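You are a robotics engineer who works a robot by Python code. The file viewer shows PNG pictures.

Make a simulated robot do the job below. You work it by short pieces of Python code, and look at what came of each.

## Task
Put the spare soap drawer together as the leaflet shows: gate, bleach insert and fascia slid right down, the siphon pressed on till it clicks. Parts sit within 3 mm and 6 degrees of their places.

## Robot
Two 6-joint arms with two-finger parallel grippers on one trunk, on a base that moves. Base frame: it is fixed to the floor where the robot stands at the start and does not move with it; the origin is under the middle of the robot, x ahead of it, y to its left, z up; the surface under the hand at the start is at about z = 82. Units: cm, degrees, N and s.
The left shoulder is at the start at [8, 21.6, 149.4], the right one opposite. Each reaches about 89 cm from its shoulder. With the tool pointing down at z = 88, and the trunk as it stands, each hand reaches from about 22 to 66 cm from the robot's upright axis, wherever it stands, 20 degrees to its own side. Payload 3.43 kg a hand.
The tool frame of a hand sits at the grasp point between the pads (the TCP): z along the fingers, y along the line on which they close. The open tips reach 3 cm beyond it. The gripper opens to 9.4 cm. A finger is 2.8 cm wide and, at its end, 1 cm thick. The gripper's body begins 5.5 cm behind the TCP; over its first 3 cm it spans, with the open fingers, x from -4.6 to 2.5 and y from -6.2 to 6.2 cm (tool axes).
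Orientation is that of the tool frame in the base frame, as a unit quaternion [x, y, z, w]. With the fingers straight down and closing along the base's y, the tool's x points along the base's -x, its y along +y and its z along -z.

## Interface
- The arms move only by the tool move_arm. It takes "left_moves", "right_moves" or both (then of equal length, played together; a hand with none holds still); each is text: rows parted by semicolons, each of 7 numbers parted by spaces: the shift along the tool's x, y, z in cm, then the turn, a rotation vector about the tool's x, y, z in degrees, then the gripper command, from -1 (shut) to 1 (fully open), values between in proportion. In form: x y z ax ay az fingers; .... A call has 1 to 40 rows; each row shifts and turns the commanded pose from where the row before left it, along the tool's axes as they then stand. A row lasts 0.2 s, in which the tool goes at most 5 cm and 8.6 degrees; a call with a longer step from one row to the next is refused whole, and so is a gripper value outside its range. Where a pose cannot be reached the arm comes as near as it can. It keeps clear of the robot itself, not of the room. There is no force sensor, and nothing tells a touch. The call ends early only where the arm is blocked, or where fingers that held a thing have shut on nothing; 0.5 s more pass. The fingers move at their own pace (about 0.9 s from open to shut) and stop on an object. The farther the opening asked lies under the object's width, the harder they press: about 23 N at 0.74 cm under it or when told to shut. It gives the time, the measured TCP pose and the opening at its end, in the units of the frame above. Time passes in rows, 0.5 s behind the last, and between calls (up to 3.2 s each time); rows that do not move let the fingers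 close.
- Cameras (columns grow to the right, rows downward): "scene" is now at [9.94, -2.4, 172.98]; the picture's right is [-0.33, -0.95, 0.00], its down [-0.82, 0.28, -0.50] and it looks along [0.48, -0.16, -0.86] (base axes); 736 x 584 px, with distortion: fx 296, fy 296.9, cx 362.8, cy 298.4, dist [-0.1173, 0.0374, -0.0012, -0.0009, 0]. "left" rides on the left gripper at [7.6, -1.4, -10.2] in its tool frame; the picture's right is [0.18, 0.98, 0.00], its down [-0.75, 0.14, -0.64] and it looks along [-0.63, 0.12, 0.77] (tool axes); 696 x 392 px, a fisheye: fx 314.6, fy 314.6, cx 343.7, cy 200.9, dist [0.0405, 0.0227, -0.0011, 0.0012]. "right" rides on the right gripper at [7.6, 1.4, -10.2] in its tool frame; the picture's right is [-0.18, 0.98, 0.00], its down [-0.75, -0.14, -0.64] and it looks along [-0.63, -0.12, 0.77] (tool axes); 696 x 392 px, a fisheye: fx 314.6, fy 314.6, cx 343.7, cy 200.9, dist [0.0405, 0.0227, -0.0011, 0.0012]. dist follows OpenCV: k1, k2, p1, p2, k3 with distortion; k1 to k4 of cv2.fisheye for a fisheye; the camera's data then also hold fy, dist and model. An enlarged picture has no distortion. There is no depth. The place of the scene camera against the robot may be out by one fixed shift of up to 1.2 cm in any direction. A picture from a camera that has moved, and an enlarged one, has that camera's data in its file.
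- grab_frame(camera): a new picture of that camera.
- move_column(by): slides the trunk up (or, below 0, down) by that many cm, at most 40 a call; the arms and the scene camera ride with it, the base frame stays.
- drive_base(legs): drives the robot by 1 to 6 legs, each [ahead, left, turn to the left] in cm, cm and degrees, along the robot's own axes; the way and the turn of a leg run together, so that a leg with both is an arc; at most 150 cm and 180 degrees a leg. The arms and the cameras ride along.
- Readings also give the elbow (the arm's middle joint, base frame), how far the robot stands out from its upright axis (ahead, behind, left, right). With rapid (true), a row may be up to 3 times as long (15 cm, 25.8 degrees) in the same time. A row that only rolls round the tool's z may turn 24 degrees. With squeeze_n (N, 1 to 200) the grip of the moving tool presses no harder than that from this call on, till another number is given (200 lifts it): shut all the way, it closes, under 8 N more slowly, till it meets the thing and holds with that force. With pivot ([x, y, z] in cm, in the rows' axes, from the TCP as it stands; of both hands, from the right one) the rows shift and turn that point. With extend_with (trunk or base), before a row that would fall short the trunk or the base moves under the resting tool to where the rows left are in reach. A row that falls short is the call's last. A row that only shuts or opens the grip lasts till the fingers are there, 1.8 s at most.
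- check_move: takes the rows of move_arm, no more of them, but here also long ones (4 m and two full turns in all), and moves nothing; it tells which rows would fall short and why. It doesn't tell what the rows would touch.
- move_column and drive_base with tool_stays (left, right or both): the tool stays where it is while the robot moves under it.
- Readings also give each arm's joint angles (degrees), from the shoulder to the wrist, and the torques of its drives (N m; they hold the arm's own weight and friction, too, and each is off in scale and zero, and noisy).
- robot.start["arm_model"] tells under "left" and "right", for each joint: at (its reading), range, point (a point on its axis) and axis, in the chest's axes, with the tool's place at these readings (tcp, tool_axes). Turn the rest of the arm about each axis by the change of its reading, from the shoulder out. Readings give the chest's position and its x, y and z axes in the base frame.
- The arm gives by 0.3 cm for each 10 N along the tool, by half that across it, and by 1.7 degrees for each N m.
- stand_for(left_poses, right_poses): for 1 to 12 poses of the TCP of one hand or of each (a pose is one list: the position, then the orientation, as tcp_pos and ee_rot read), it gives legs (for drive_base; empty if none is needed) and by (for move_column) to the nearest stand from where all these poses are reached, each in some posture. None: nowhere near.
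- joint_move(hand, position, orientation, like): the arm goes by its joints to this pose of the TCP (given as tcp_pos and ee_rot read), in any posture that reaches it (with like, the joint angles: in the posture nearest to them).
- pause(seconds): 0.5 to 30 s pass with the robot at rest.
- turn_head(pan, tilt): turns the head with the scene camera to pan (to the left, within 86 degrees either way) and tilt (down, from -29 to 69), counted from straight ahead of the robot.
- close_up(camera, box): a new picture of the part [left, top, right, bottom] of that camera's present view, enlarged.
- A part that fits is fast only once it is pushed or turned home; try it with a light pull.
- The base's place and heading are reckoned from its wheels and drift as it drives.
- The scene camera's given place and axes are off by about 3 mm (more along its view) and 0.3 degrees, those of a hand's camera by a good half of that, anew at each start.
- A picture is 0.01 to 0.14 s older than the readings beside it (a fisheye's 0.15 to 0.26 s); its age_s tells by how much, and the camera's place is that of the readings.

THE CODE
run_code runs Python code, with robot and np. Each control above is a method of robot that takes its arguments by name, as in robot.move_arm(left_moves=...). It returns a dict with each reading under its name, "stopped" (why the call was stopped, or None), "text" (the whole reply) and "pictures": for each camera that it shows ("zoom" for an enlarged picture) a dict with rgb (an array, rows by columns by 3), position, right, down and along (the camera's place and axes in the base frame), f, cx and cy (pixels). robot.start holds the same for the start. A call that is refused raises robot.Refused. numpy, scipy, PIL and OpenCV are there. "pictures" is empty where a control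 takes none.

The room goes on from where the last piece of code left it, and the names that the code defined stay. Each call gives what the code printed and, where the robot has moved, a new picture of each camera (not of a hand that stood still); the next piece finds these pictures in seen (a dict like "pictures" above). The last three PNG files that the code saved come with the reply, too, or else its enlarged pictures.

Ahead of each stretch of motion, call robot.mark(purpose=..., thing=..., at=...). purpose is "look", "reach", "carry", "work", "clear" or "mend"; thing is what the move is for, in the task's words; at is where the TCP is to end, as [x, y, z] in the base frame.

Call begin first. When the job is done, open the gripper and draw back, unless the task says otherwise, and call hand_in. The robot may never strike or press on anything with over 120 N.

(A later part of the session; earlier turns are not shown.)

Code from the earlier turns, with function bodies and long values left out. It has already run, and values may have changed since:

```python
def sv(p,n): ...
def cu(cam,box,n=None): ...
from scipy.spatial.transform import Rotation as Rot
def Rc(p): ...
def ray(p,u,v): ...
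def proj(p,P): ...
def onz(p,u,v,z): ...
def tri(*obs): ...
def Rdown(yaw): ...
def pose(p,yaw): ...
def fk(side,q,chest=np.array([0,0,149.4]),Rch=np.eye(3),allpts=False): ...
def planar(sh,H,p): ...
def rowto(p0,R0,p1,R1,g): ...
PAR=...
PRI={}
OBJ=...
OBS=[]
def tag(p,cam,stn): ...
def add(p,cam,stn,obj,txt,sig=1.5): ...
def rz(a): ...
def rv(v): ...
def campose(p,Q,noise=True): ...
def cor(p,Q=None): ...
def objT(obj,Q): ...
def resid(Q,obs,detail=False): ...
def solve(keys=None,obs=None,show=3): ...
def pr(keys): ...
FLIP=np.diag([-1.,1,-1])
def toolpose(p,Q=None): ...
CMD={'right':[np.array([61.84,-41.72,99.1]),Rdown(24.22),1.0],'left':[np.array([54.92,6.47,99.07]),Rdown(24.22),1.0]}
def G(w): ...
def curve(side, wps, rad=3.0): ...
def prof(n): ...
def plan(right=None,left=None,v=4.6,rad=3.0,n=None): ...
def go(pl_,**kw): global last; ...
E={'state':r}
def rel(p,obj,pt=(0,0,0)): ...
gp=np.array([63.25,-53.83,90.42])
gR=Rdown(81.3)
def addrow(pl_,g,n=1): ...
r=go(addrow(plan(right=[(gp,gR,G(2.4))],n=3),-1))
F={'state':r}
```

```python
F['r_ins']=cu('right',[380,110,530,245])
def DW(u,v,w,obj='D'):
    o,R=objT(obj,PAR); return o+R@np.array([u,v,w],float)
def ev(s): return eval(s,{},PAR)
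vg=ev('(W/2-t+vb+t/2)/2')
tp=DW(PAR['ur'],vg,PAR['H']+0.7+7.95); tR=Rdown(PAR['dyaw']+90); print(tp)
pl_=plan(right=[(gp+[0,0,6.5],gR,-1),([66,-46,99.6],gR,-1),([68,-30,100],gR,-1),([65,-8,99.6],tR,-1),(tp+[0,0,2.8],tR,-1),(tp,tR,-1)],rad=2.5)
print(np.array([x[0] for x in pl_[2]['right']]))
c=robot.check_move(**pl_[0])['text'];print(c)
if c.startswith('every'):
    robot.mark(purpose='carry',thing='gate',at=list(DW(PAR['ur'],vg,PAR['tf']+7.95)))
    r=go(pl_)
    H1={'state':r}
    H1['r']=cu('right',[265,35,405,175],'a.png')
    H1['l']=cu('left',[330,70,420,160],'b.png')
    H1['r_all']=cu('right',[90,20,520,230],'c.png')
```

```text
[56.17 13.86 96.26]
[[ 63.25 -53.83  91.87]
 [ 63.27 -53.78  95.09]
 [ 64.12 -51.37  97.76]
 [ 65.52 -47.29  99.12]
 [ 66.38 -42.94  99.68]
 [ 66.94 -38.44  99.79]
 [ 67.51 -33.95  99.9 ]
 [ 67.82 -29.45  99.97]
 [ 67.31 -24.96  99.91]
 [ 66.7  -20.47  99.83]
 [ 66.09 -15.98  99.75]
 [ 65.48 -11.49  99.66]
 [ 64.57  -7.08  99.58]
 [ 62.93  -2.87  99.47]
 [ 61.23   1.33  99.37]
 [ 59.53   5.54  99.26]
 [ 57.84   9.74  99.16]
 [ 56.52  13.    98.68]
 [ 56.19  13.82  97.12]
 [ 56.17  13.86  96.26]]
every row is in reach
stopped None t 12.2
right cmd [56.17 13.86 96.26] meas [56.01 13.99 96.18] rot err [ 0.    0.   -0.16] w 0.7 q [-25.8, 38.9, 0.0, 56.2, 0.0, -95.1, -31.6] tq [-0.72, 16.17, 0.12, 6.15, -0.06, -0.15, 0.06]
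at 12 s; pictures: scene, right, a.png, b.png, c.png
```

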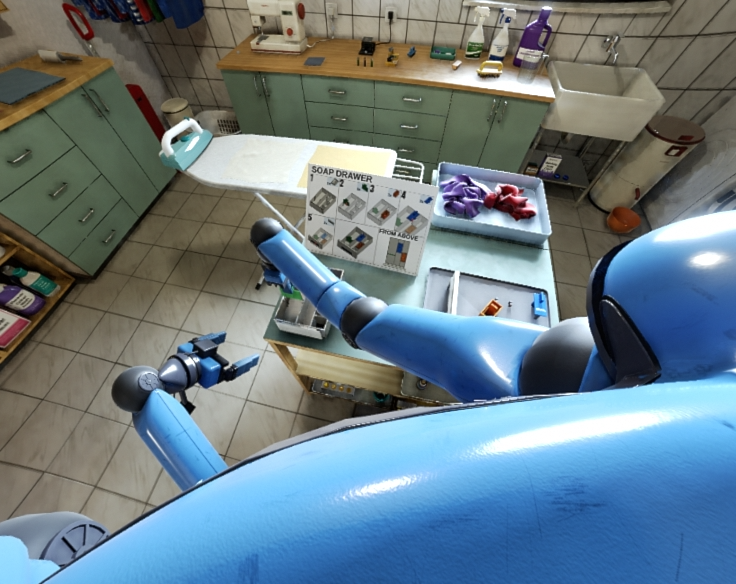

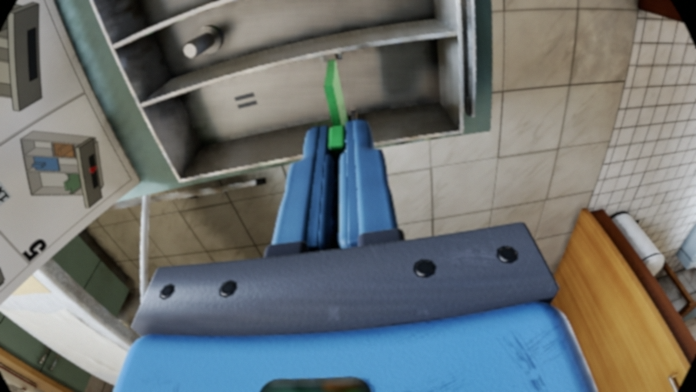

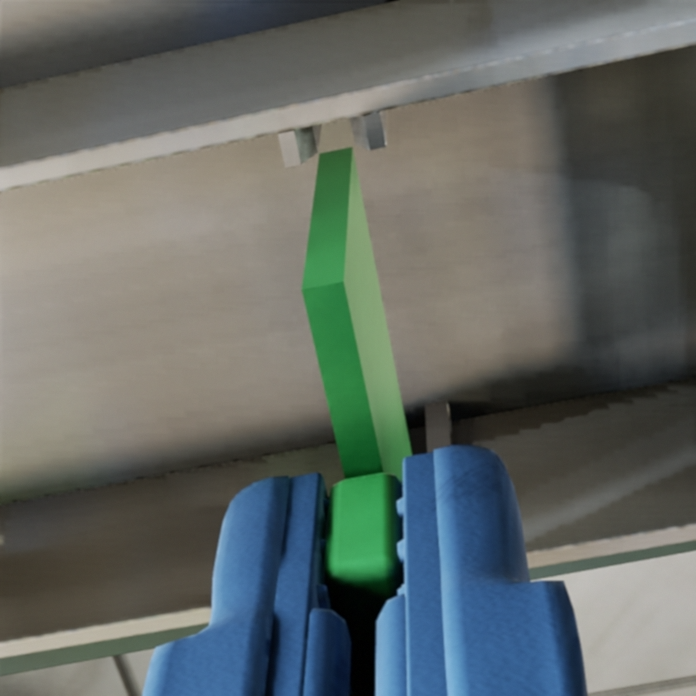

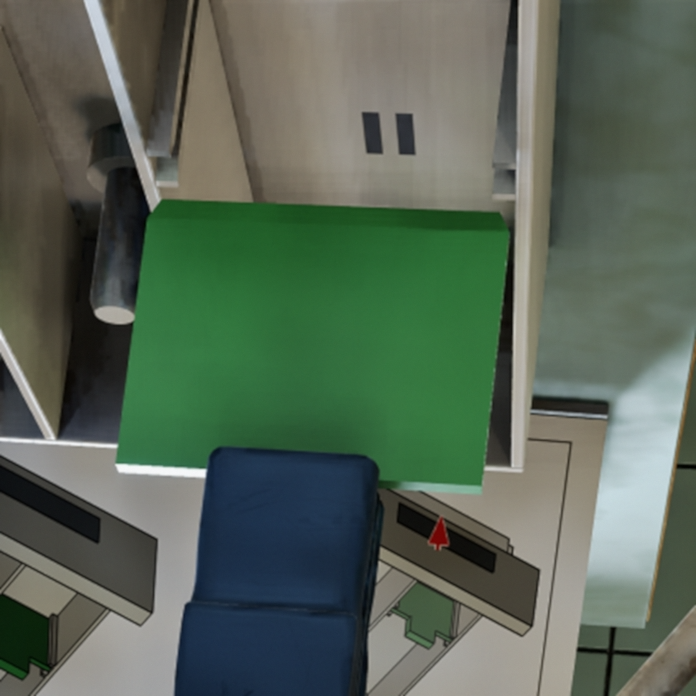

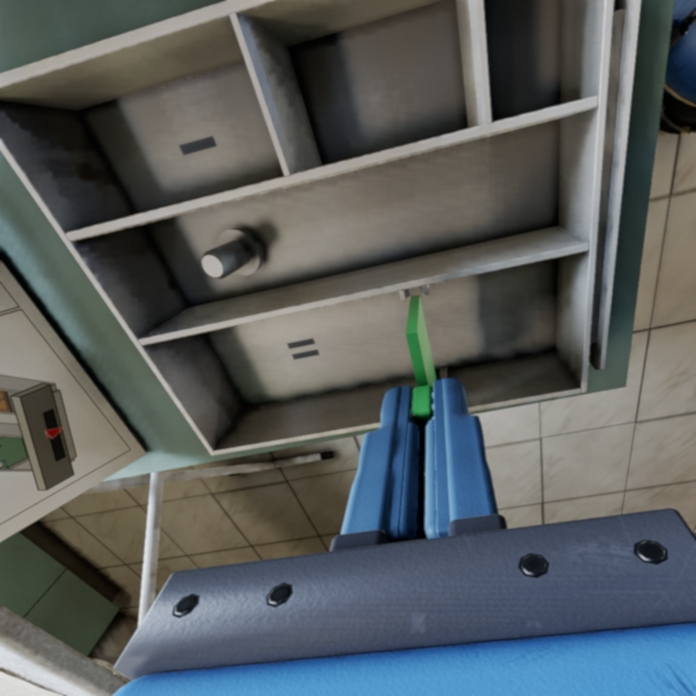

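```python
PAR.update(gc=.35,gb=.2)
for i,o in enumerate(OBS):
    if o[1]=='G' and o[5].endswith(',0'):
        e=o[5][:-1]+'gc'; OBS[i]=(o[0],o[1],compile('('+e+')','','eval'),o[3],o[4],e)
def newobj(name,pos,yaw):
    ks=[name+'_'+k for k in ('x','y','z','yaw','rx','ry')]; OBJ[name]=tuple(ks); PAR.update(zip(ks,list(map(float,pos))+[yaw,0.,0.])); PRI[ks[4]]=(0,1);PRI[ks[5]]=(0,1); return ks
newobj('G1',tp-[0,0,7.95],PAR['dyaw'])
add(H1['l'],'left','H','G1','-gt,-gw,gh:116,464;gt,-gw,gh:118,472;-gt,gw,gh:482,485;gt,gw,gh:482,493;-gt,-gw,gc:146,217;-gt,gw,gc:509,232;-gt+.1,-gw+gb,0:161,200;-gt+.1,gw-gb,0:500,212')
add(H1['l'],'left','H','D','ur-rg,vb+t/2+rd,hr:169,153;ur+rg,vb+t/2+rd,hr:178,187;ur-rg,W/2-t-rd,hr:493,165;ur+rg,W/2-t-rd,hr:493,200;up,vp,hp:114,316;L,W/2,H:523,471;L-t,vb,H:53,439')
add(H1['r'],'right','H','G1','gt,-gw,gh:302,290;-gt,-gw,gh:343,282;gt,-gw,gc:319,154;-gt,-gw,gc:352,148')
add(H1['r'],'right','H','D','ur+rg,vb+t/2+rd,hr:285,167;ur+ri,vb+t/2+rd,hr:300,164;ur-ri,vb+t/2+rd,hr:370,149;ur-rg,vb+t/2+rd,hr:386,146')
add(H1['r_all'],'right','H','D','L-t,va,H:69,236;L-t,vb,H:141,341;L,W/2,H:211,455;t,va,H:596,101;t,vb,H:588,246;0,W/2,H:587,393;up,vp,hp:211,266;ua2,-W/2+t,H:229,14;ua2,va-t/2,H:284,177;ua1,va-t/2,H:492,122')
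add(H1['r'],'right','H','G1','gt,-tw,gh:345,478;-gt,-tw,gh:383,473',2)
sd=solve(); pr('dx dy dyaw zt W L H up vp hp gw gh gc gb'.split()+list(OBJ['G1']))
def inD(obj,pt=(0,0,0),D='D'):
    o,R=objT(D,PAR); o2,R2=objT(obj,PAR); return R.T@(o2+R2@np.array(pt,float)-o),Rot.from_matrix(R.T@R2).as_rotvec(degrees=True)
print(inD('G1'),'want',ev('ur,(W/2-t+vb+t/2)/2,tf'))
rel(H1['r'],'G1')
H1['r_post']=cu('right',[130,0,260,115],'a.png')
H1['r_rail']=cu('right',[400,20,520,140],'b.png')
```

```text
rms 4.735108518701741
  out left C D -ru,-rw,rh [1.36 9.85]
  out right A I -il,-iw,ih [-4.63 -1.51]
  out left E D 0,-W/2,0 [0.47 4.58]
  out left E D -ru,rwb,0 [ 1.93 -6.02]
  out left E D -ru,-rwb,0 [ 2.22 -4.62]
  out left E D -ru,-rw,rh [-4.82 -1.04]
  out left H D L-t,vb,H [179.62   9.27]
dx=47.65(0.05), dy=10.56(0.05), dyaw=-8.14(0.06), zt=82.07(0.08), W=15.94(0.03), L=21.91(0.03), H=5.47(0.03), up=16.93(0.04), vp=-1.20(0.02), hp=4.33(0.05), gw=3.21(0.01), gh=4.95(0.02), gc=0.38(0.03), gb=0.20(0.02), G1_x=56.05(0.05), G1_y=13.89(0.06), G1_z=88.27(0.07), G1_yaw=-8.30(0.38), G1_rx=-0.13(0.15), G1_ry=-0.02(0.21)
(array([7.84, 4.48, 6.2 ]), array([-0.13, -0.02, -0.16])) want (7.946908927571096, 4.4409163091451065, 0.414324447648155)
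tool [56.06 13.91 96.23] tilt/yaw [-0.02 -0.01 81.54] obj [56.05 13.89 88.27] in tool [0.02 0.01 7.96]
at 12 s; pictures: a.png, b.png
```

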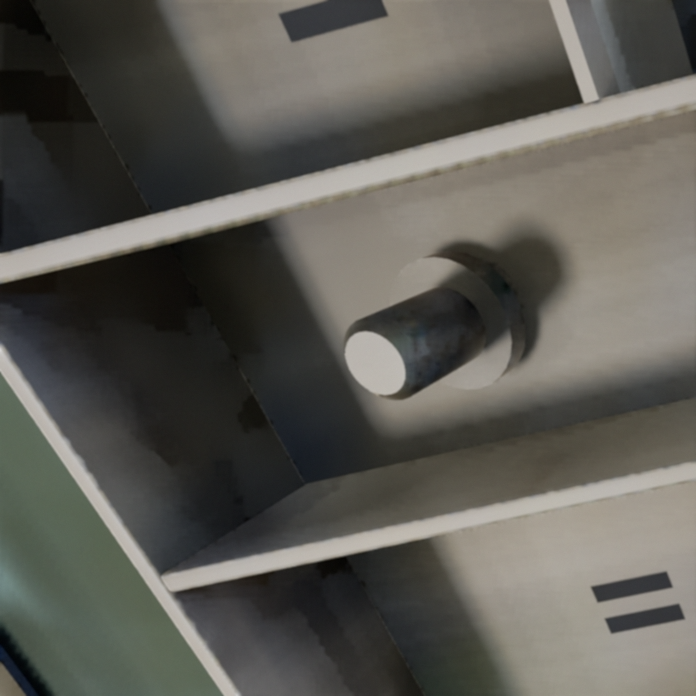

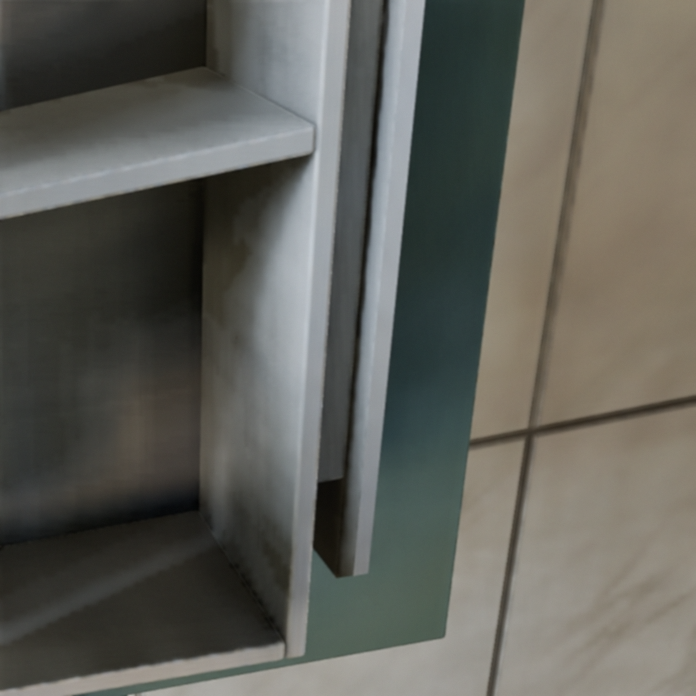

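```python
OBS[:]=[o for o in OBS if not(o[0] is H1['l'] and o[5]=='L-t,vb,H')]
add(H1['r_post'],'right','H','D','up,vp,hp:375,363;L-t,vb-t/2,H:161,574;L-t,vb+t/2,H:171,592;ua2,va-t/2,H:585,104;L-t,vb-t/2,tf:305,483')
def steps(lst):
    cur=CMD['right'];rows=[]
    for nx in lst:
        nx=[np.array(nx[0],float),nx[1],nx[2]]; rows.append(rowto(cur[0],cur[1],*nx)); cur=nx
    return {'right_moves':'; '.join(rows)},{'right':cur},None
p=CMD['right'][0]+rz(PAR['dyaw'])@[.1,-.04,0]; tR=Rdown(82.05)
robot.mark(purpose='carry',thing='gate',at=list(p-[0,0,5.85]))
r=go(steps([(p-[0,0,d],tR,-1) for d in (.4,1.0,2.0,3.3,4.6,5.45,5.85)]))
J={'state':r}
J['r']=cu('right',[265,35,405,175],'a.png')
J['l']=cu('left',[330,50,420,140],'b.png')
J['s']=cu('scene',[270,285,330,335],'c.png')
```

```text
stopped None t 14.0
right cmd [56.26 13.81 90.41] meas [56.01 13.99 90.23] rot err [-0.01 -0.16  0.08] w 0.7 q [-25.7, 40.8, 0.0, 42.4, 0.0, -83.1, -32.2] tq [-0.29, 15.87, -0.06, 6.02, -0.04, -0.06, 0.04]
at 14 s; pictures: scene, right, a.png, b.png, c.png
```

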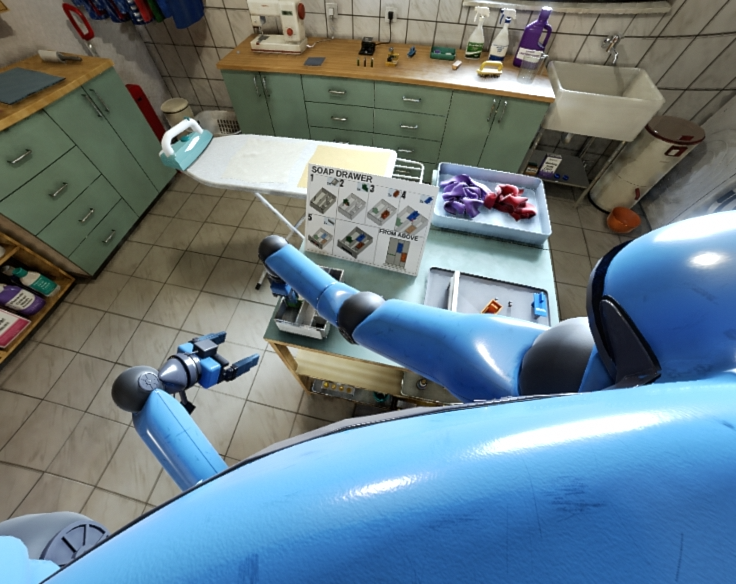

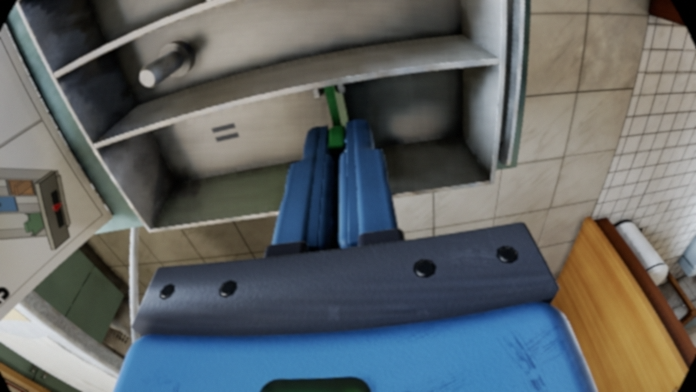

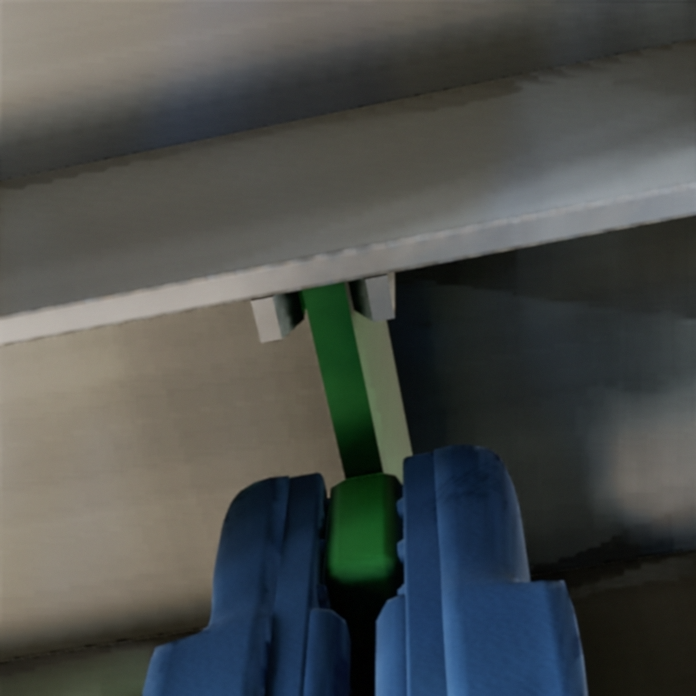

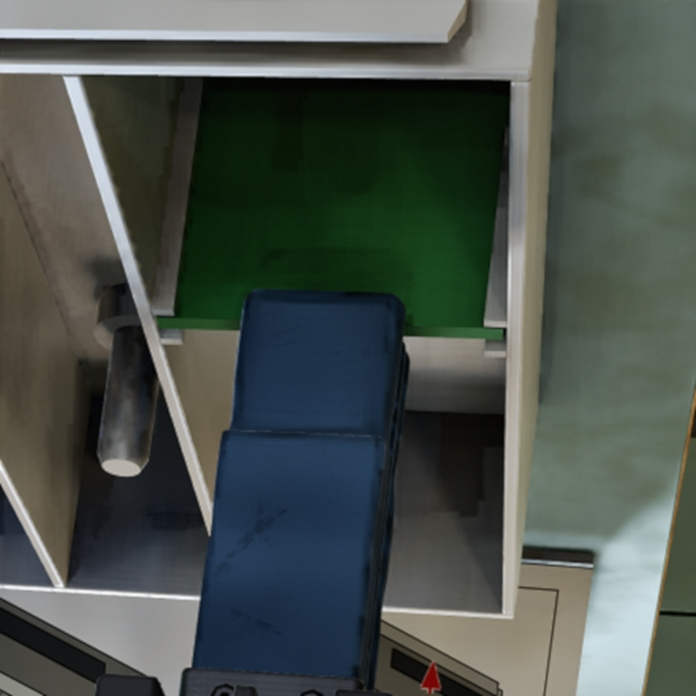

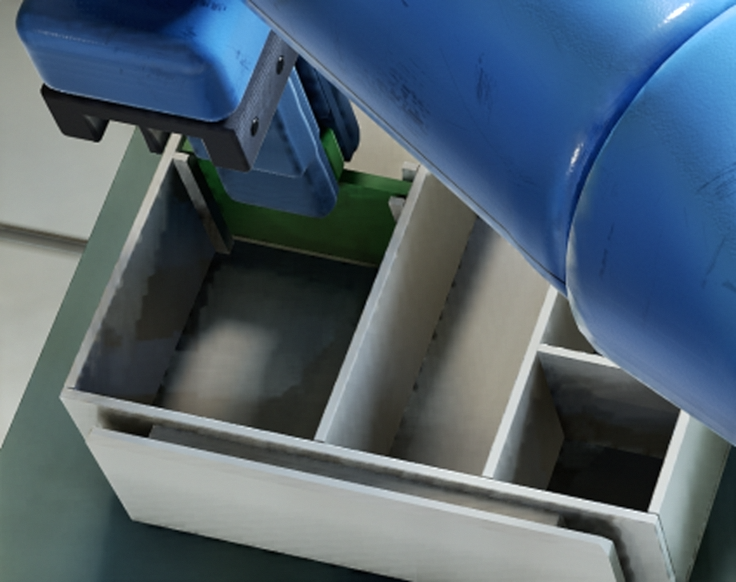

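```python
J['r_post']=cu('right',[50,0,230,160],'c.png')
J['r_rail']=cu('right',[420,45,560,185])
add(J['l'],'left','J','D','ur-rg,vb+t/2+rd,hr:173,312;ur+rg,vb+t/2+rd,hr:182,345;ur-rg,W/2-t-rd,hr:484,323;ur+rg,W/2-t-rd,hr:485,357;up,vp,hp:120,467;L,W/2,H:514,618;L-t,va,H:62,587;t,vb,H:70,76;0,W/2,H:531,74')
newobj('G2',DW(PAR['ur'],vg,.4),PAR['dyaw'])
add(J['l'],'left','J','G2','gt,gw,gh:503,340;-gt,gw,gh:503,330;-gt,-gw,gh:159,318')
add(J['r'],'right','J','D','ur+rg,vb+t/2+rd,hr:261,343;ur+ri,vb+t/2+rd,hr:281,339;ur-ri,vb+t/2+rd,hr:373,321;ur-rg,vb+t/2+rd,hr:394,317')
add(J['r'],'right','J','G2','gt,-gw,gh:302,290;-gt,-gw,gh:343,282;gt,-tw,gh:345,478;-gt,-tw,gh:383,473',2)
sd=solve(); print(inD('G2'),PAR['tf']); pr('ix iy iyaw gz hh ih'.split())
ip=np.array([PAR['ix']+.1,PAR['iy'],93.6]); iR=Rdown(PAR['iyaw']+90)
p=CMD['right'][0].copy()
robot.mark(purpose='clear',thing='gate',at=list(p+[0,0,4]))
r=go(steps([(p,tR,G(2.8)),(p+[0,0,1.5],tR,G(2.8)),(p+[0,0,4],tR,G(2.8))]))
pl_=plan(right=[([58,6,96.3],tR,G(2.8)),([61,-17,96.5],Rdown(68),G(2.8)),([58.5,-43,96.3],iR,G(2.8)),(ip,iR,G(2.8))])
c=robot.check_move(**pl_[0])['text'];print(c)
if c.startswith('every'):
    robot.mark(purpose='reach',thing='bleach insert',at=[ip[0],ip[1],90.65])
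    r=go(pl_)
    K={'state':r}
    K['r']=cu('right',[250,45,430,200],'a.png')
    K['l']=cu('left',[255,0,415,140],'b.png')
```

```text
rms 0.7481125208638804
  out left C D -ru,-rw,rh [ 1.36 10.36]
  out right A I -il,-iw,ih [-4.66 -1.45]
  out left E D -ru,rwb,0 [ 1.97 -6.09]
  out left E D -ru,-rwb,0 [ 2.18 -4.84]
  out left E D -ru,-rw,rh [-5.02 -1.2 ]
(array([7.89, 4.44, 0.46]), array([0.11, 0.17, 0.25])) 0.3957638729365343
ix=57.71(0.05), iy=-47.73(0.04), iyaw=-41.01(0.13), gz=82.33(0.07), hh=7.13(0.07), ih=4.89(0.04)
stopped None t 15.5
right cmd [56.26 13.81 94.41] meas [55.95 13.87 94.46] rot err [-0.01 -0.16  0.08] w 2.78 q [-25.7, 38.6, 0.0, 53.7, 0.0, -92.3, -32.2] tq [-0.41, 16.15, 0.07, 5.87, -0.06, -0.05, 0.05]
every row is in reach
stopped None t 19.4
right cmd [ 57.81 -47.73  93.6 ] meas [ 57.63 -47.75  93.66] rot err [-0.1   0.21  0.19] w 2.78 q [48.5, 11.7, 0.0, 94.9, -0.2, -106.8, -73.4] tq [-0.74, 9.82, -0.49, 6.07, -0.18, 0.08, 0.07]
at 19 s; pictures: scene, right, c.png, a.png, b.png
```

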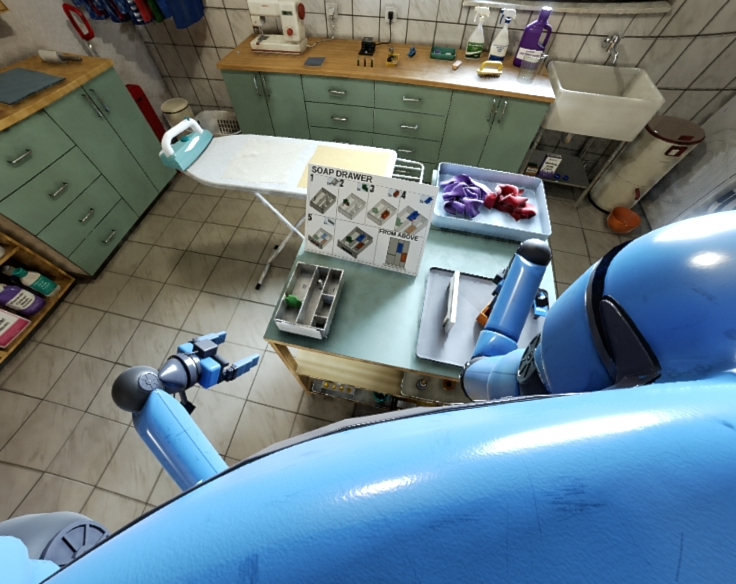

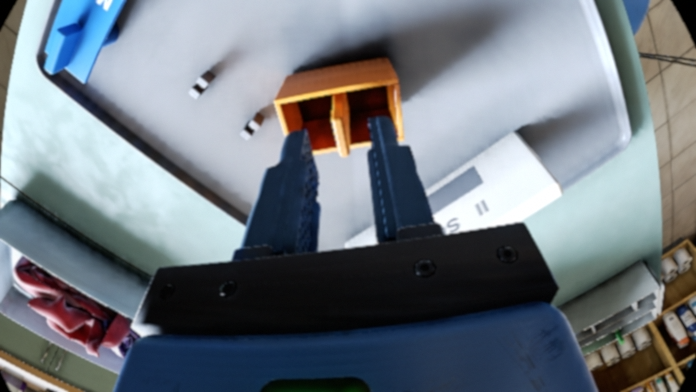

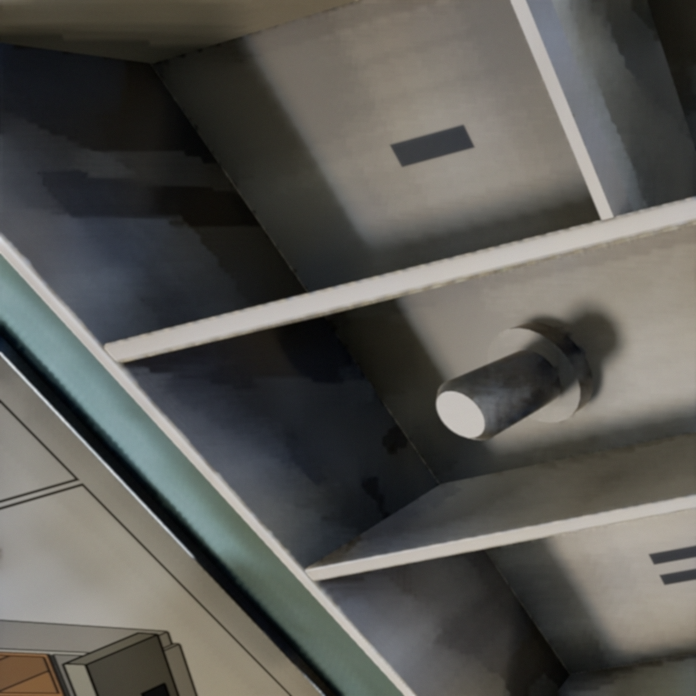

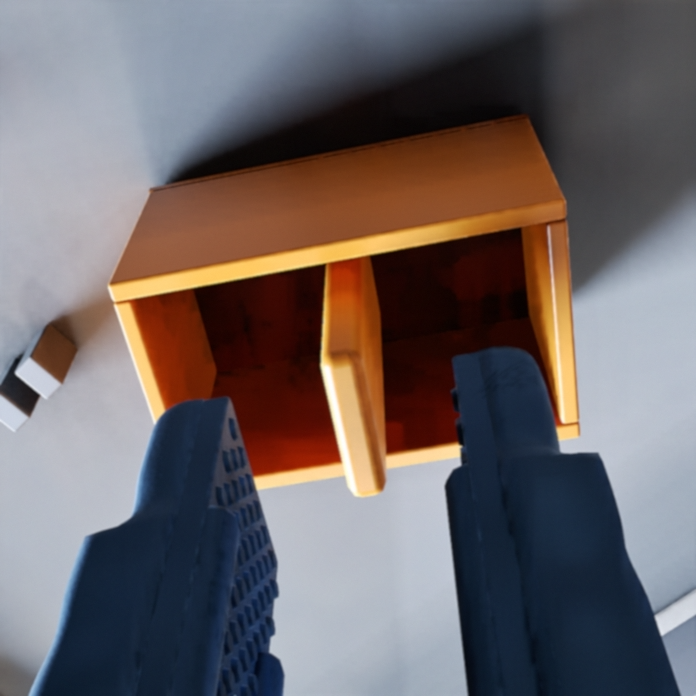

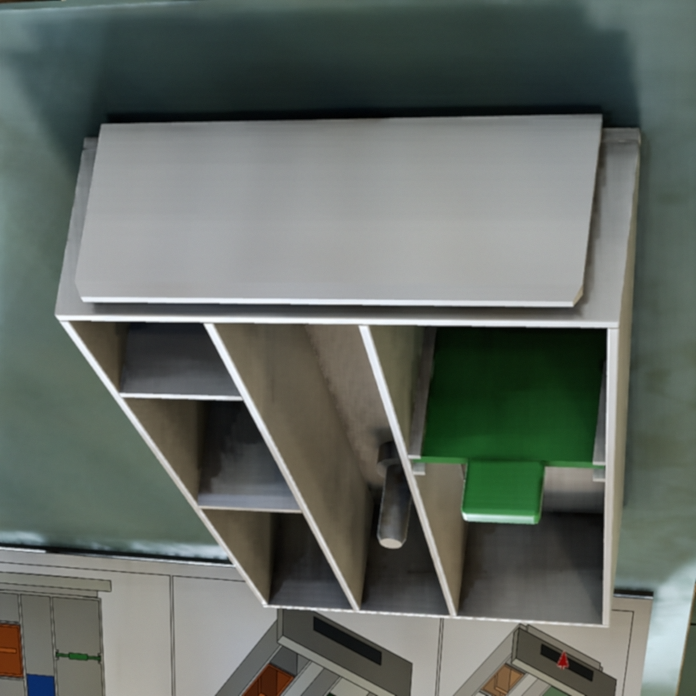

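```python
add(J['r_post'],'right','J','D','up,vp,hp:460,414;L-t,va-t/2,H:105,345;L-t,va+t/2,H:119,364;L-t,vb-t/2,H:305,569;L-t,vb+t/2,H:315,582;ua2,va-t/2,H:600,220;L-t,vb-t/2,tf:441,484;L-t,-W/2+t,tf:153,64')
add(K['r'],'right','K','I','il,-iw,ih:108,285;-il,-iw,ih:567,202;-il,iw,ih:581,437;il,-iw,0:151,188;-il,-iw,0:528,114',2)
K['r_sip']=cu('right',[35,0,135,90],'a.png'); K['r_fas']=cu('right',[420,115,575,245],'b.png')
sd=solve(show=4); pr('ix iy iyaw gz hh ih il iw up vp hp'.split())
rel(K['r'],'I',(0,0,PAR['hh']))
sv(J['r_rail'],'c.png')
```

```text
rms 0.7486153714572387
  out left C D -ru,-rw,rh [ 1.36 10.54]
ix=57.70(0.05), iy=-47.72(0.04), iyaw=-41.08(0.12), gz=82.37(0.07), hh=7.11(0.06), ih=4.88(0.04), il=3.51(0.01), iw=1.97(0.01), up=16.94(0.03), vp=-1.21(0.01), hp=4.31(0.04)
tool [ 57.62 -47.71  93.6 ] tilt/yaw [ 0.03  0.19 49.15] obj [ 57.7  -47.72  89.48] in tool [-0.06 -0.07  4.12]
at 19 s; pictures: a.png, b.png, c.png
```

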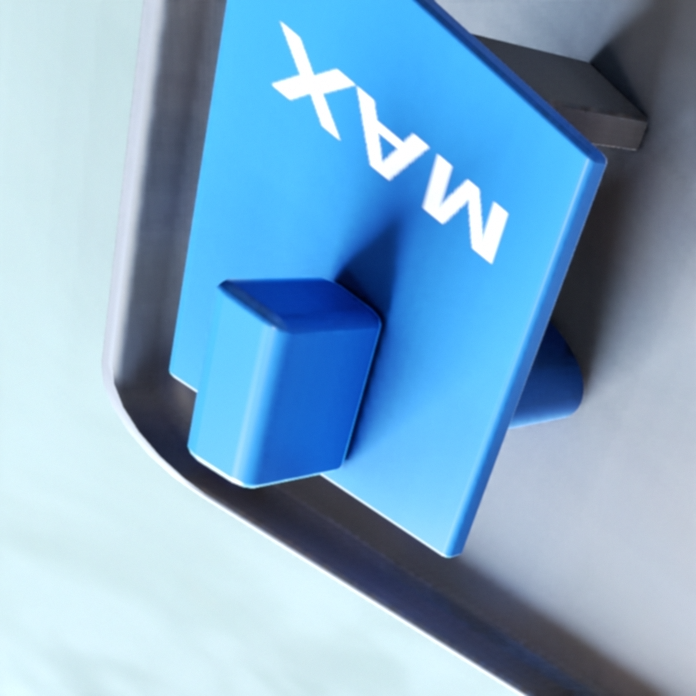

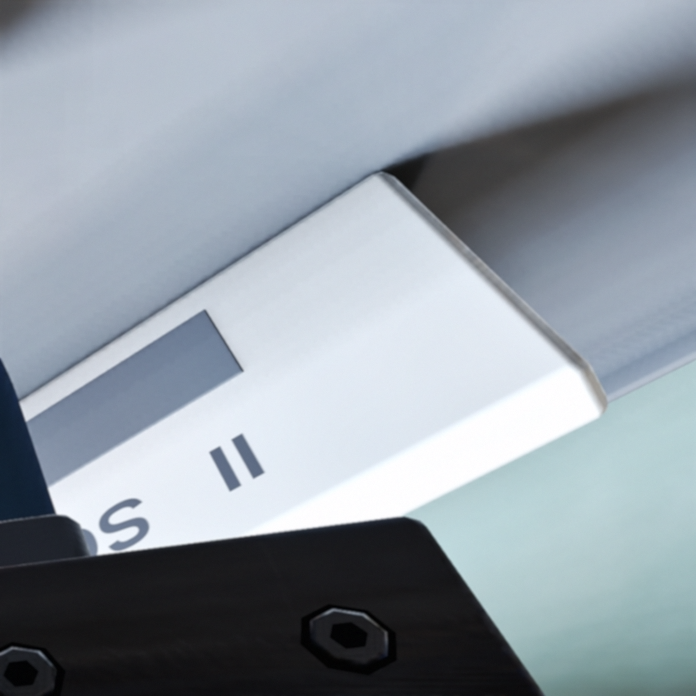

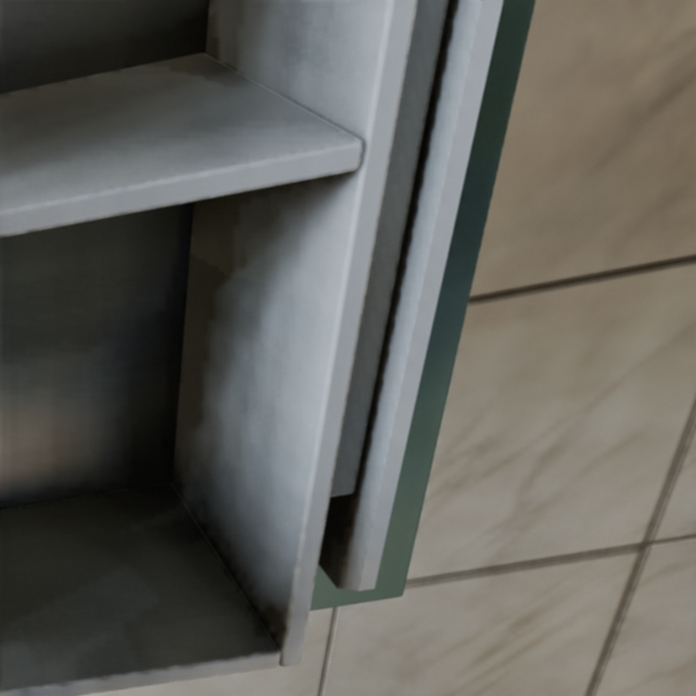

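```python
add(K['r_sip'],'right','K','S','-sa,sw,sh:594,165;sb,sw,sh:450,559;sb,-sw,sh:168,374;-sl,-st,sH:217,283;-sl,st,sH:277,329;sl,st,sH:247,490;sl,-st,sH:186,453',2.5)
ip2=CMD['right'][0]+[.08,0,-2.87]; iR=Rdown(48.85)
robot.mark(purpose='reach',thing='bleach insert',at=list(ip2))
r=go(addrow(plan(right=[(ip2,iR,G(2.2))],n=3),-1))
M={'state':r}; M['r']=cu('right',[235,55,445,215],'c.png')
ui,vi=ev('(ua1+ua2)/2,(-W/2+t+va-t/2)/2')
tp=DW(ui,vi,PAR['H']+0.6+8.36)+[.15,-.05,0]; tR=Rdown(PAR['dyaw']+90.1); print(tp)
pl_=plan(right=[(ip2+[.6,0,6],iR,-1),([63,-47,99.8],Rdown(55),-1),([66.5,-35,100.2],Rdown(65),-1),([63,-13,99.4],tR,-1),(tp+[0,0,2.4],tR,-1),(tp,tR,-1)],rad=2.5)
c=robot.check_move(**pl_[0])['text'];print(c)
if c.startswith('every') and .3<r['right_grip_width']<.9:
    robot.mark(purpose='carry',thing='bleach insert',at=list(DW(ui,vi,PAR['tf']+8.36)))
    r=go(pl_)
    N={'state':r}
    N['r']=cu('right',[245,30,435,200],'a.png')
    N['l']=cu('left',[255,50,355,150],'b.png')
```

```text
stopped None t 21.1
right cmd [ 57.89 -47.73  90.73] meas [ 57.79 -47.77  90.64] rot err [ 0.05 -0.1  -0.08] w 0.52 q [48.5, 11.3, 0.0, 90.1, 0.0, -101.3, -73.1] tq [-0.64, 10.47, 0.25, 5.66, -0.06, -0.08, 0.04]
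[54.85  3.84 96.48]
every row is in reach
stopped None t 25.1
right cmd [54.85  3.84 96.48] meas [54.53  3.92 96.54] rot err [-0.08  0.09 -0.28] w 0.51 q [-19.4, 23.5, 0.0, 83.0, 0.1, -106.5, -38.1] tq [-0.62, 12.64, -0.22, 6.65, -0.14, 0.02, 0.03]
at 25 s; pictures: scene, right, c.png, a.png, b.png
```

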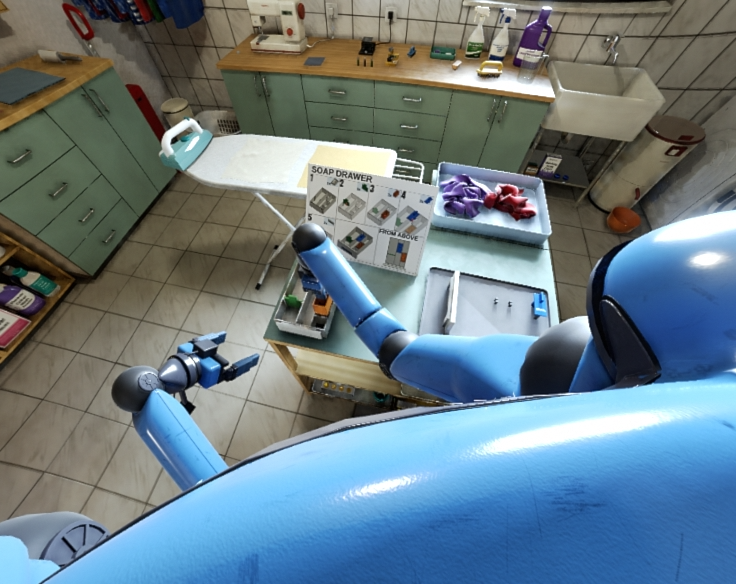

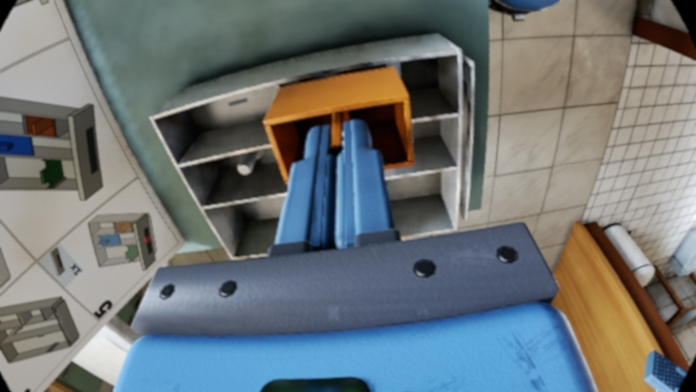

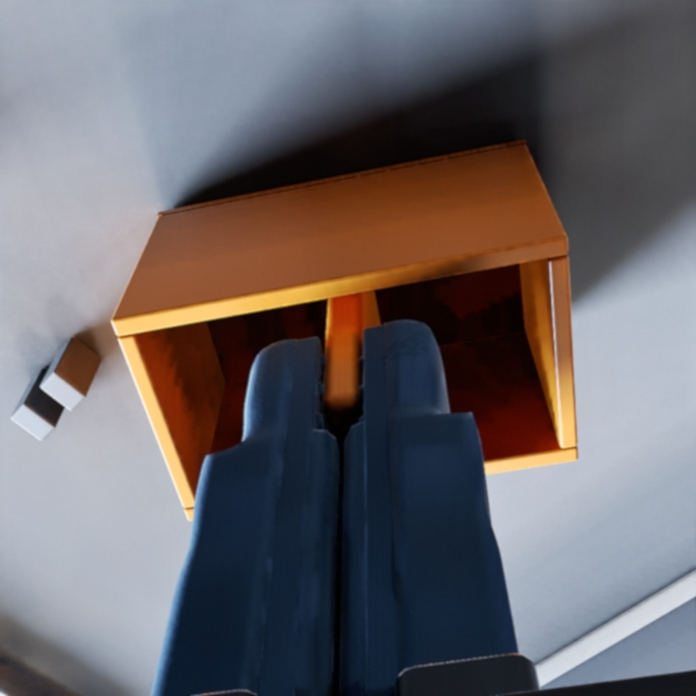

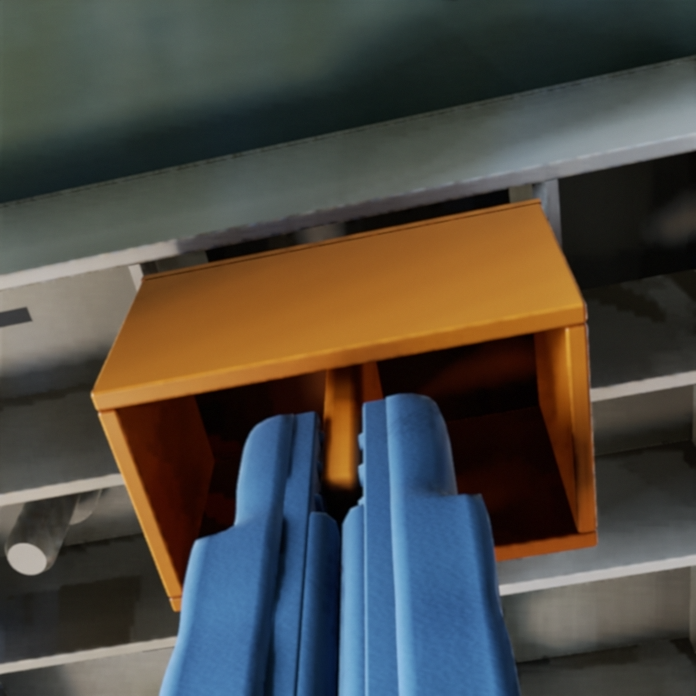

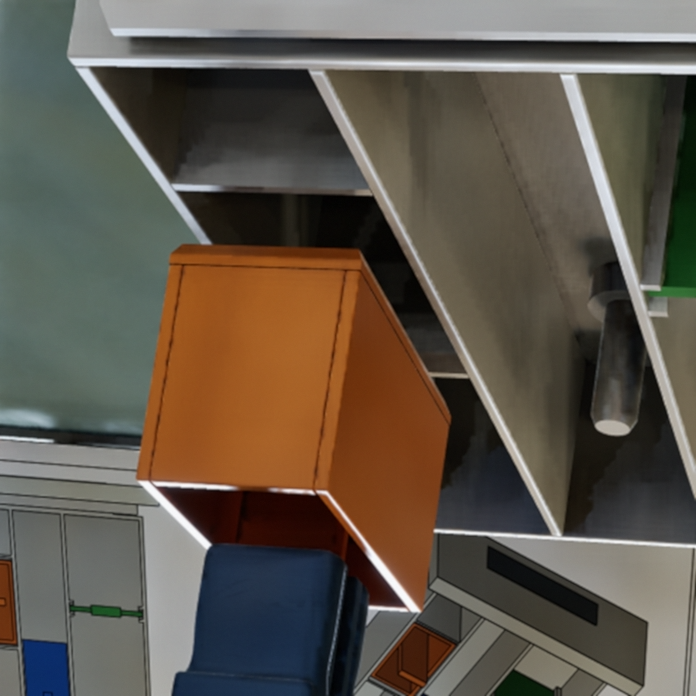

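```python
PAR.update(ic=.4,ib=.2)
for i,o in enumerate(OBS):
    if o[1]=='I' and o[5].endswith(',0'):
        e=o[5][:-1]+'ic-.1'; OBS[i]=(o[0],o[1],compile('('+e+')','','eval'),o[3],o[4],e)
newobj('I1',tp-[0,0,8.4],PAR['dyaw'])
add(N['l'],'left','N','I1','-il,-iw,ih:136,480;-il,iw,ih:328,491;il,iw,ih:421,613;-il,-iw,ic:169,263;-il,iw,ic:360,270;il,iw,ic:450,425;-il+ib,-iw+ib,0:183,244;-il+ib,iw-ib,0:359,250')
add(N['l'],'left','N','D','0,-W/2,H:68,57;t,va,H:317,70;t,vb,H:569,74;L-t,va,H:557,536;ua1,-W/2+t,H:172,183;ua1,va-t/2,H:368,190;up,vp,hp:612,428')
add(N['r'],'right','N','I1','il,-iw,ih:90,393;-il,-iw,ih:586,305;-il,iw,ih:597,546;il,iw,ih:173,612;il,-iw,ic:143,281;-il,-iw,ic:540,203')
add(N['r'],'right','N','D','ua2,-W/2+t,H:128,266;ua1,-W/2+t,H:557,179;up,vp,hp:26,559')
sd=solve(show=3.5); pr('ih ic ib il iw hh gz'.split()+list(OBJ['I1']))
print(inD('I1'),'want',ev('(ua1+ua2)/2,(-W/2+t+va-t/2)/2,tf'))
rel(N['r'],'I1')
N['r_all']=cu('right',[140,20,490,260],'a.png')
N['r_rail']=cu('right',[400,25,520,145],'b.png')
```

```text
rms 0.7496034423369375
  out left C D -ru,-rw,rh [ 1.41 10.82]
  out left E D -ru,rwb,0 [ 2.17 -5.61]
ih=4.98(0.03), ic=0.44(0.03), ib=0.13(0.02), il=3.49(0.01), iw=1.97(0.01), hh=7.25(0.06), gz=82.29(0.07), I1_x=54.68(0.04), I1_y=3.74(0.05), I1_z=88.37(0.07), I1_yaw=-8.45(0.16), I1_rx=0.13(0.20), I1_ry=0.17(0.19)
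(array([ 7.98, -5.77,  6.37]), array([ 0.13,  0.17, -0.37])) want (7.975674374890103, -5.642373740683696, 0.3680912865739543)
tool [54.7   3.81 96.72] tilt/yaw [ 0.16 -0.07 81.79] obj [54.68  3.74 88.37] in tool [ 0.08 -0.01  8.35]
at 25 s; pictures: a.png, b.png
```

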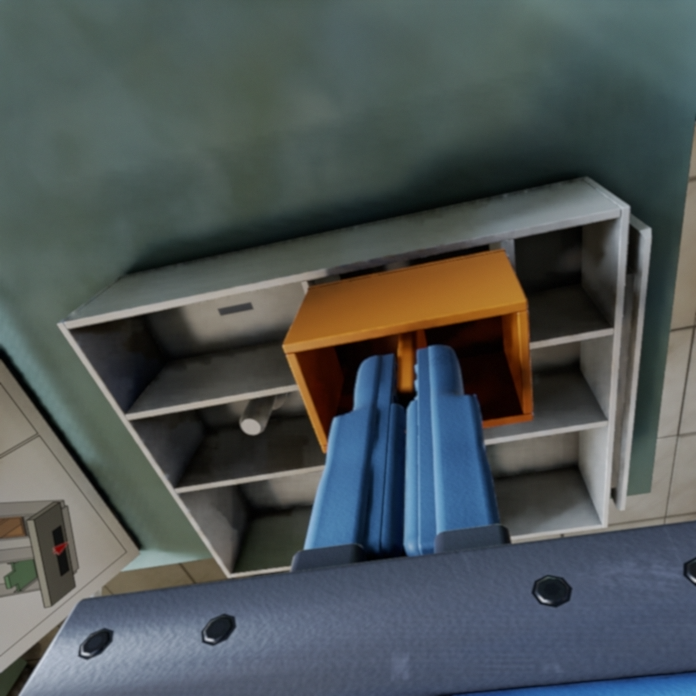

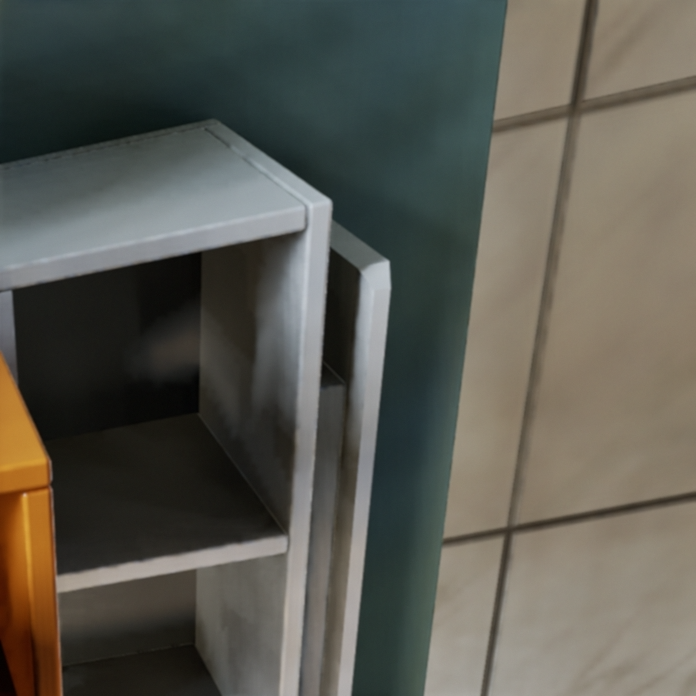

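```python
add(N['r_all'],'right','N','D','0,-W/2,H:630,206;L,-W/2,H:57,323;0,W/2,H:607,529;L,W/2,H:227,578;t,va,H:612,331;L-t,va,H:127,417;L-t,vb,H:177,490;t,vb,H:608,423;0,-W/2,0:587,176')
add(N['r_rail'],'right','N','D','0,-W/2,H:332,202;t,-W/2+t,H:305,230;t,va-t/2,H:287,534;t,va+t/2,H:286,553;t,va-t/2,tf:198,412;0,-W/2,0:217,119')
sd=solve(show=3.5)
x,e=inD('I1'); want=np.array(ev('(ua1+ua2)/2,(-W/2+t+va-t/2)/2,tf')); d=want-x; print(x,e,d)
assert np.abs(d[:2]).max()<.25 and 5.7<-d[2]<6.2
p=CMD['right'][0]+rz(PAR['dyaw'])@[d[0],d[1],0]; tR=Rot.from_euler('z',-e[2]*.8,degrees=True)*CMD['right'][1]; dz=-d[2]
robot.mark(purpose='carry',thing='bleach insert',at=list(p-[0,0,dz]))
r=go(steps([(p-[0,0,k],tR,-1) for k in (.45,1.1,2.1,3.4,4.7,dz-.4,dz)]))
O={'state':r}
O['r']=cu('right',[245,30,435,200],'a.png')
O['l']=cu('left',[255,30,355,130],'b.png')
O['r_rail']=cu('right',[420,50,560,190],'c.png')
```

```text
rms 0.7482811390876012
  out left C D -ru,-rw,rh [ 1.43 10.77]
  out left E D -ru,rwb,0 [ 2.2  -5.68]
[ 7.99 -5.78  6.35] [ 0.19  0.18 -0.34] [-0.01  0.13 -5.98]
stopped None t 26.8
right cmd [54.86  3.97 90.5 ] meas [54.67  3.86 90.64] rot err [ 0.16 -0.01 -0.15] w 0.51 q [-19.5, 22.8, 0.0, 73.5, 0.1, -96.2, -38.6] tq [-0.33, 11.6, 0.18, 4.67, 0.04, 0.17, 0.02]
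at 27 s; pictures: scene, right, a.png, b.png, c.png
```

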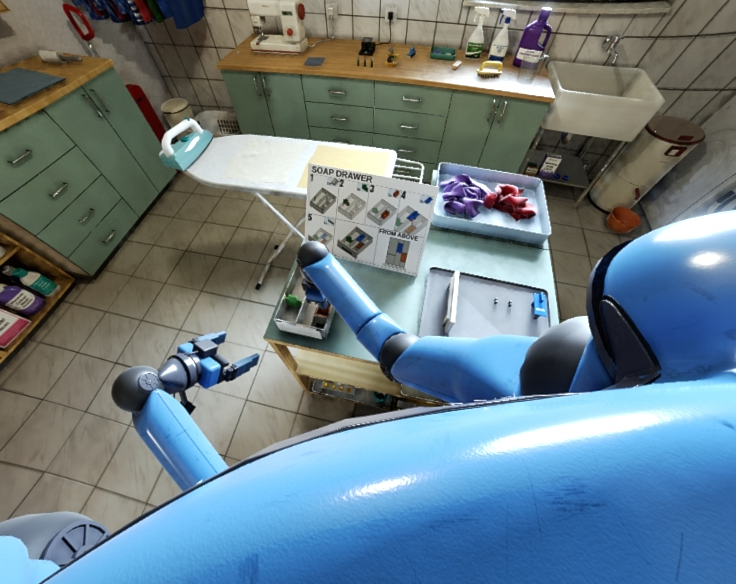

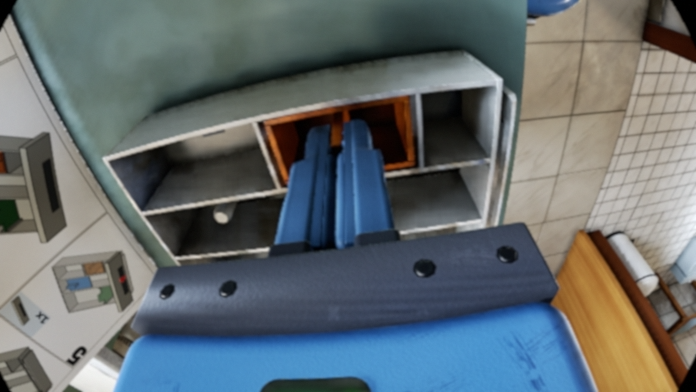

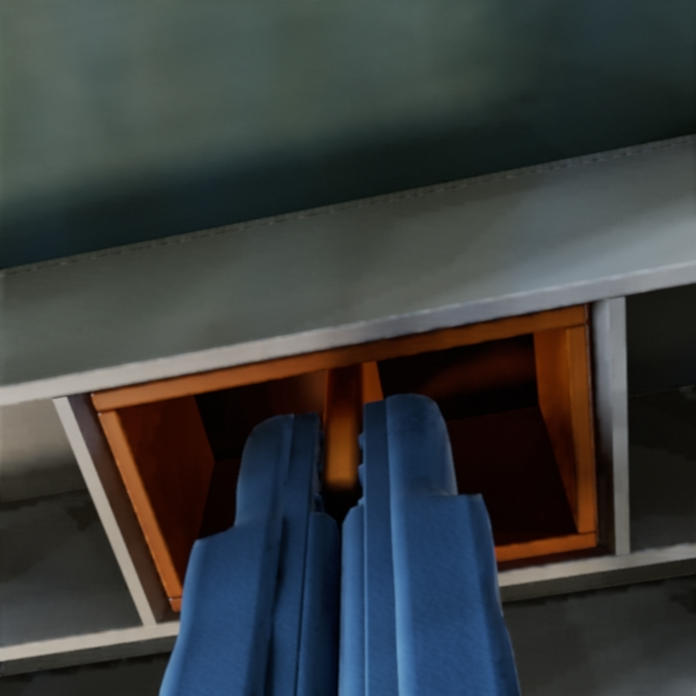

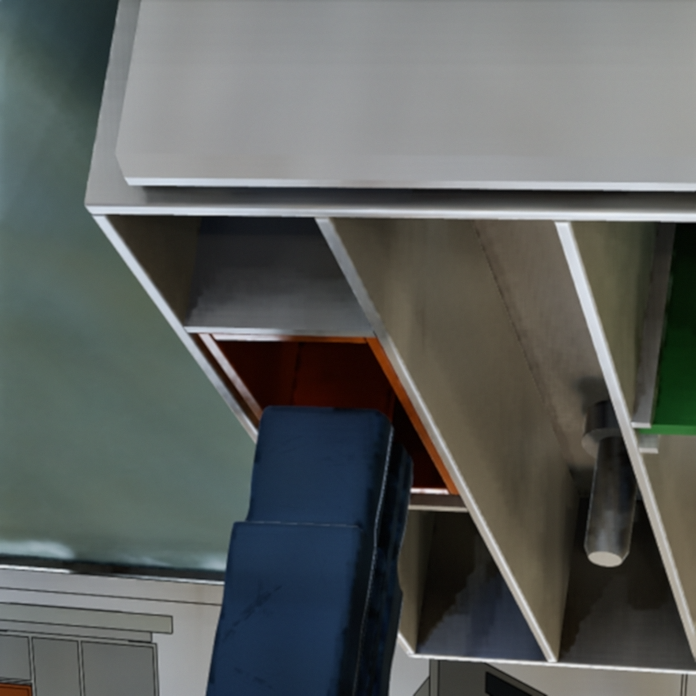

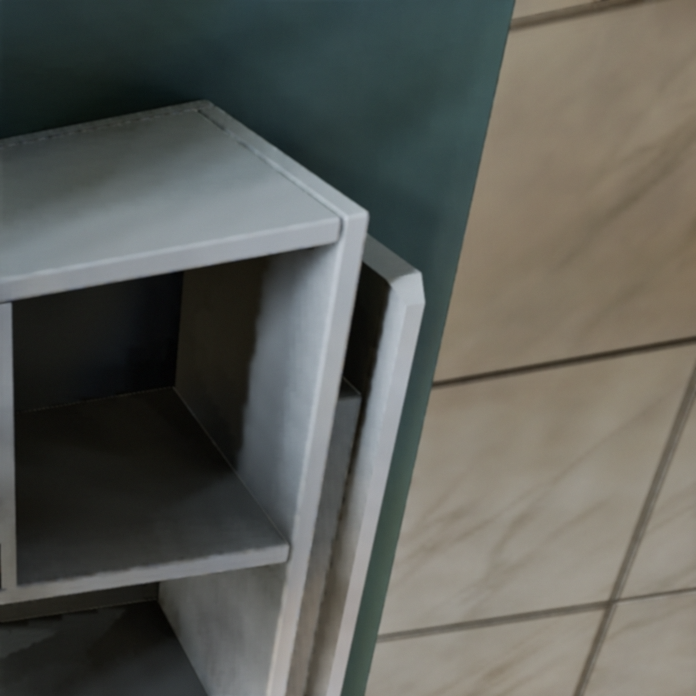

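```python
O['r_post']=cu('right',[95,110,290,270])
p=CMD['right'][0].copy(); tR=CMD['right'][1]
sp=np.array([PAR['sx']+.15,PAR['sy'],92.0]); sR=Rdown(PAR['syaw']); pr('sx sy syaw sh sH gz'.split())
robot.mark(purpose='clear',thing='bleach insert',at=list(p+[0,0,4]))
r=go(steps([(p,tR,G(2.8)),(p+[0,0,1.5],tR,G(2.8)),(p+[0,0,4],tR,G(2.8))]))
pl_=plan(right=[([58,-4,96.3],Rdown(72),G(2.8)),([64,-32,96.6],Rdown(32),G(2.8)),([64,-60,95.3],sR,G(2.8)),(sp,sR,G(2.8))])
c=robot.check_move(**pl_[0])['text'];print(c)
if c.startswith('every'):
    robot.mark(purpose='reach',thing='siphon',at=[sp[0],sp[1],89.15])
    r=go(pl_)
    Pp={'state':r}
    Pp['r']=cu('right',[240,0,430,180],'a.png')
    Pp['l']=cu('left',[255,0,415,140],'b.png')
    Pp['l_tray']=cu('left',[70,95,130,155],'c.png')
```

```text
sx=63.49(0.06), sy=-65.03(0.06), syaw=-8.91(0.16), sh=4.01(0.05), sH=5.78(0.04), gz=82.30(0.07)
stopped None t 28.3
right cmd [54.86  3.97 94.5 ] meas [54.7  4.  94.6] rot err [ 0.25  0.06 -0.15] w 2.79 q [-19.5, 23.1, 0.0, 80.2, 0.1, -103.1, -38.6] tq [-0.34, 12.84, -0.1, 5.67, -0.09, -0.01, 0.07]
every row is in reach
stopped None t 32.4
right cmd [ 63.64 -65.03  92.  ] meas [ 63.51 -64.87  92.01] rot err [ 0.25  0.21 -0.04] w 2.79 q [62.1, 37.2, 0.0, 51.9, 0.0, -89.4, -29.0] tq [-0.95, 15.73, -0.28, 6.18, -0.16, -0.14, 0.1]
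at 32 s; pictures: scene, right, a.png, b.png, c.png
```

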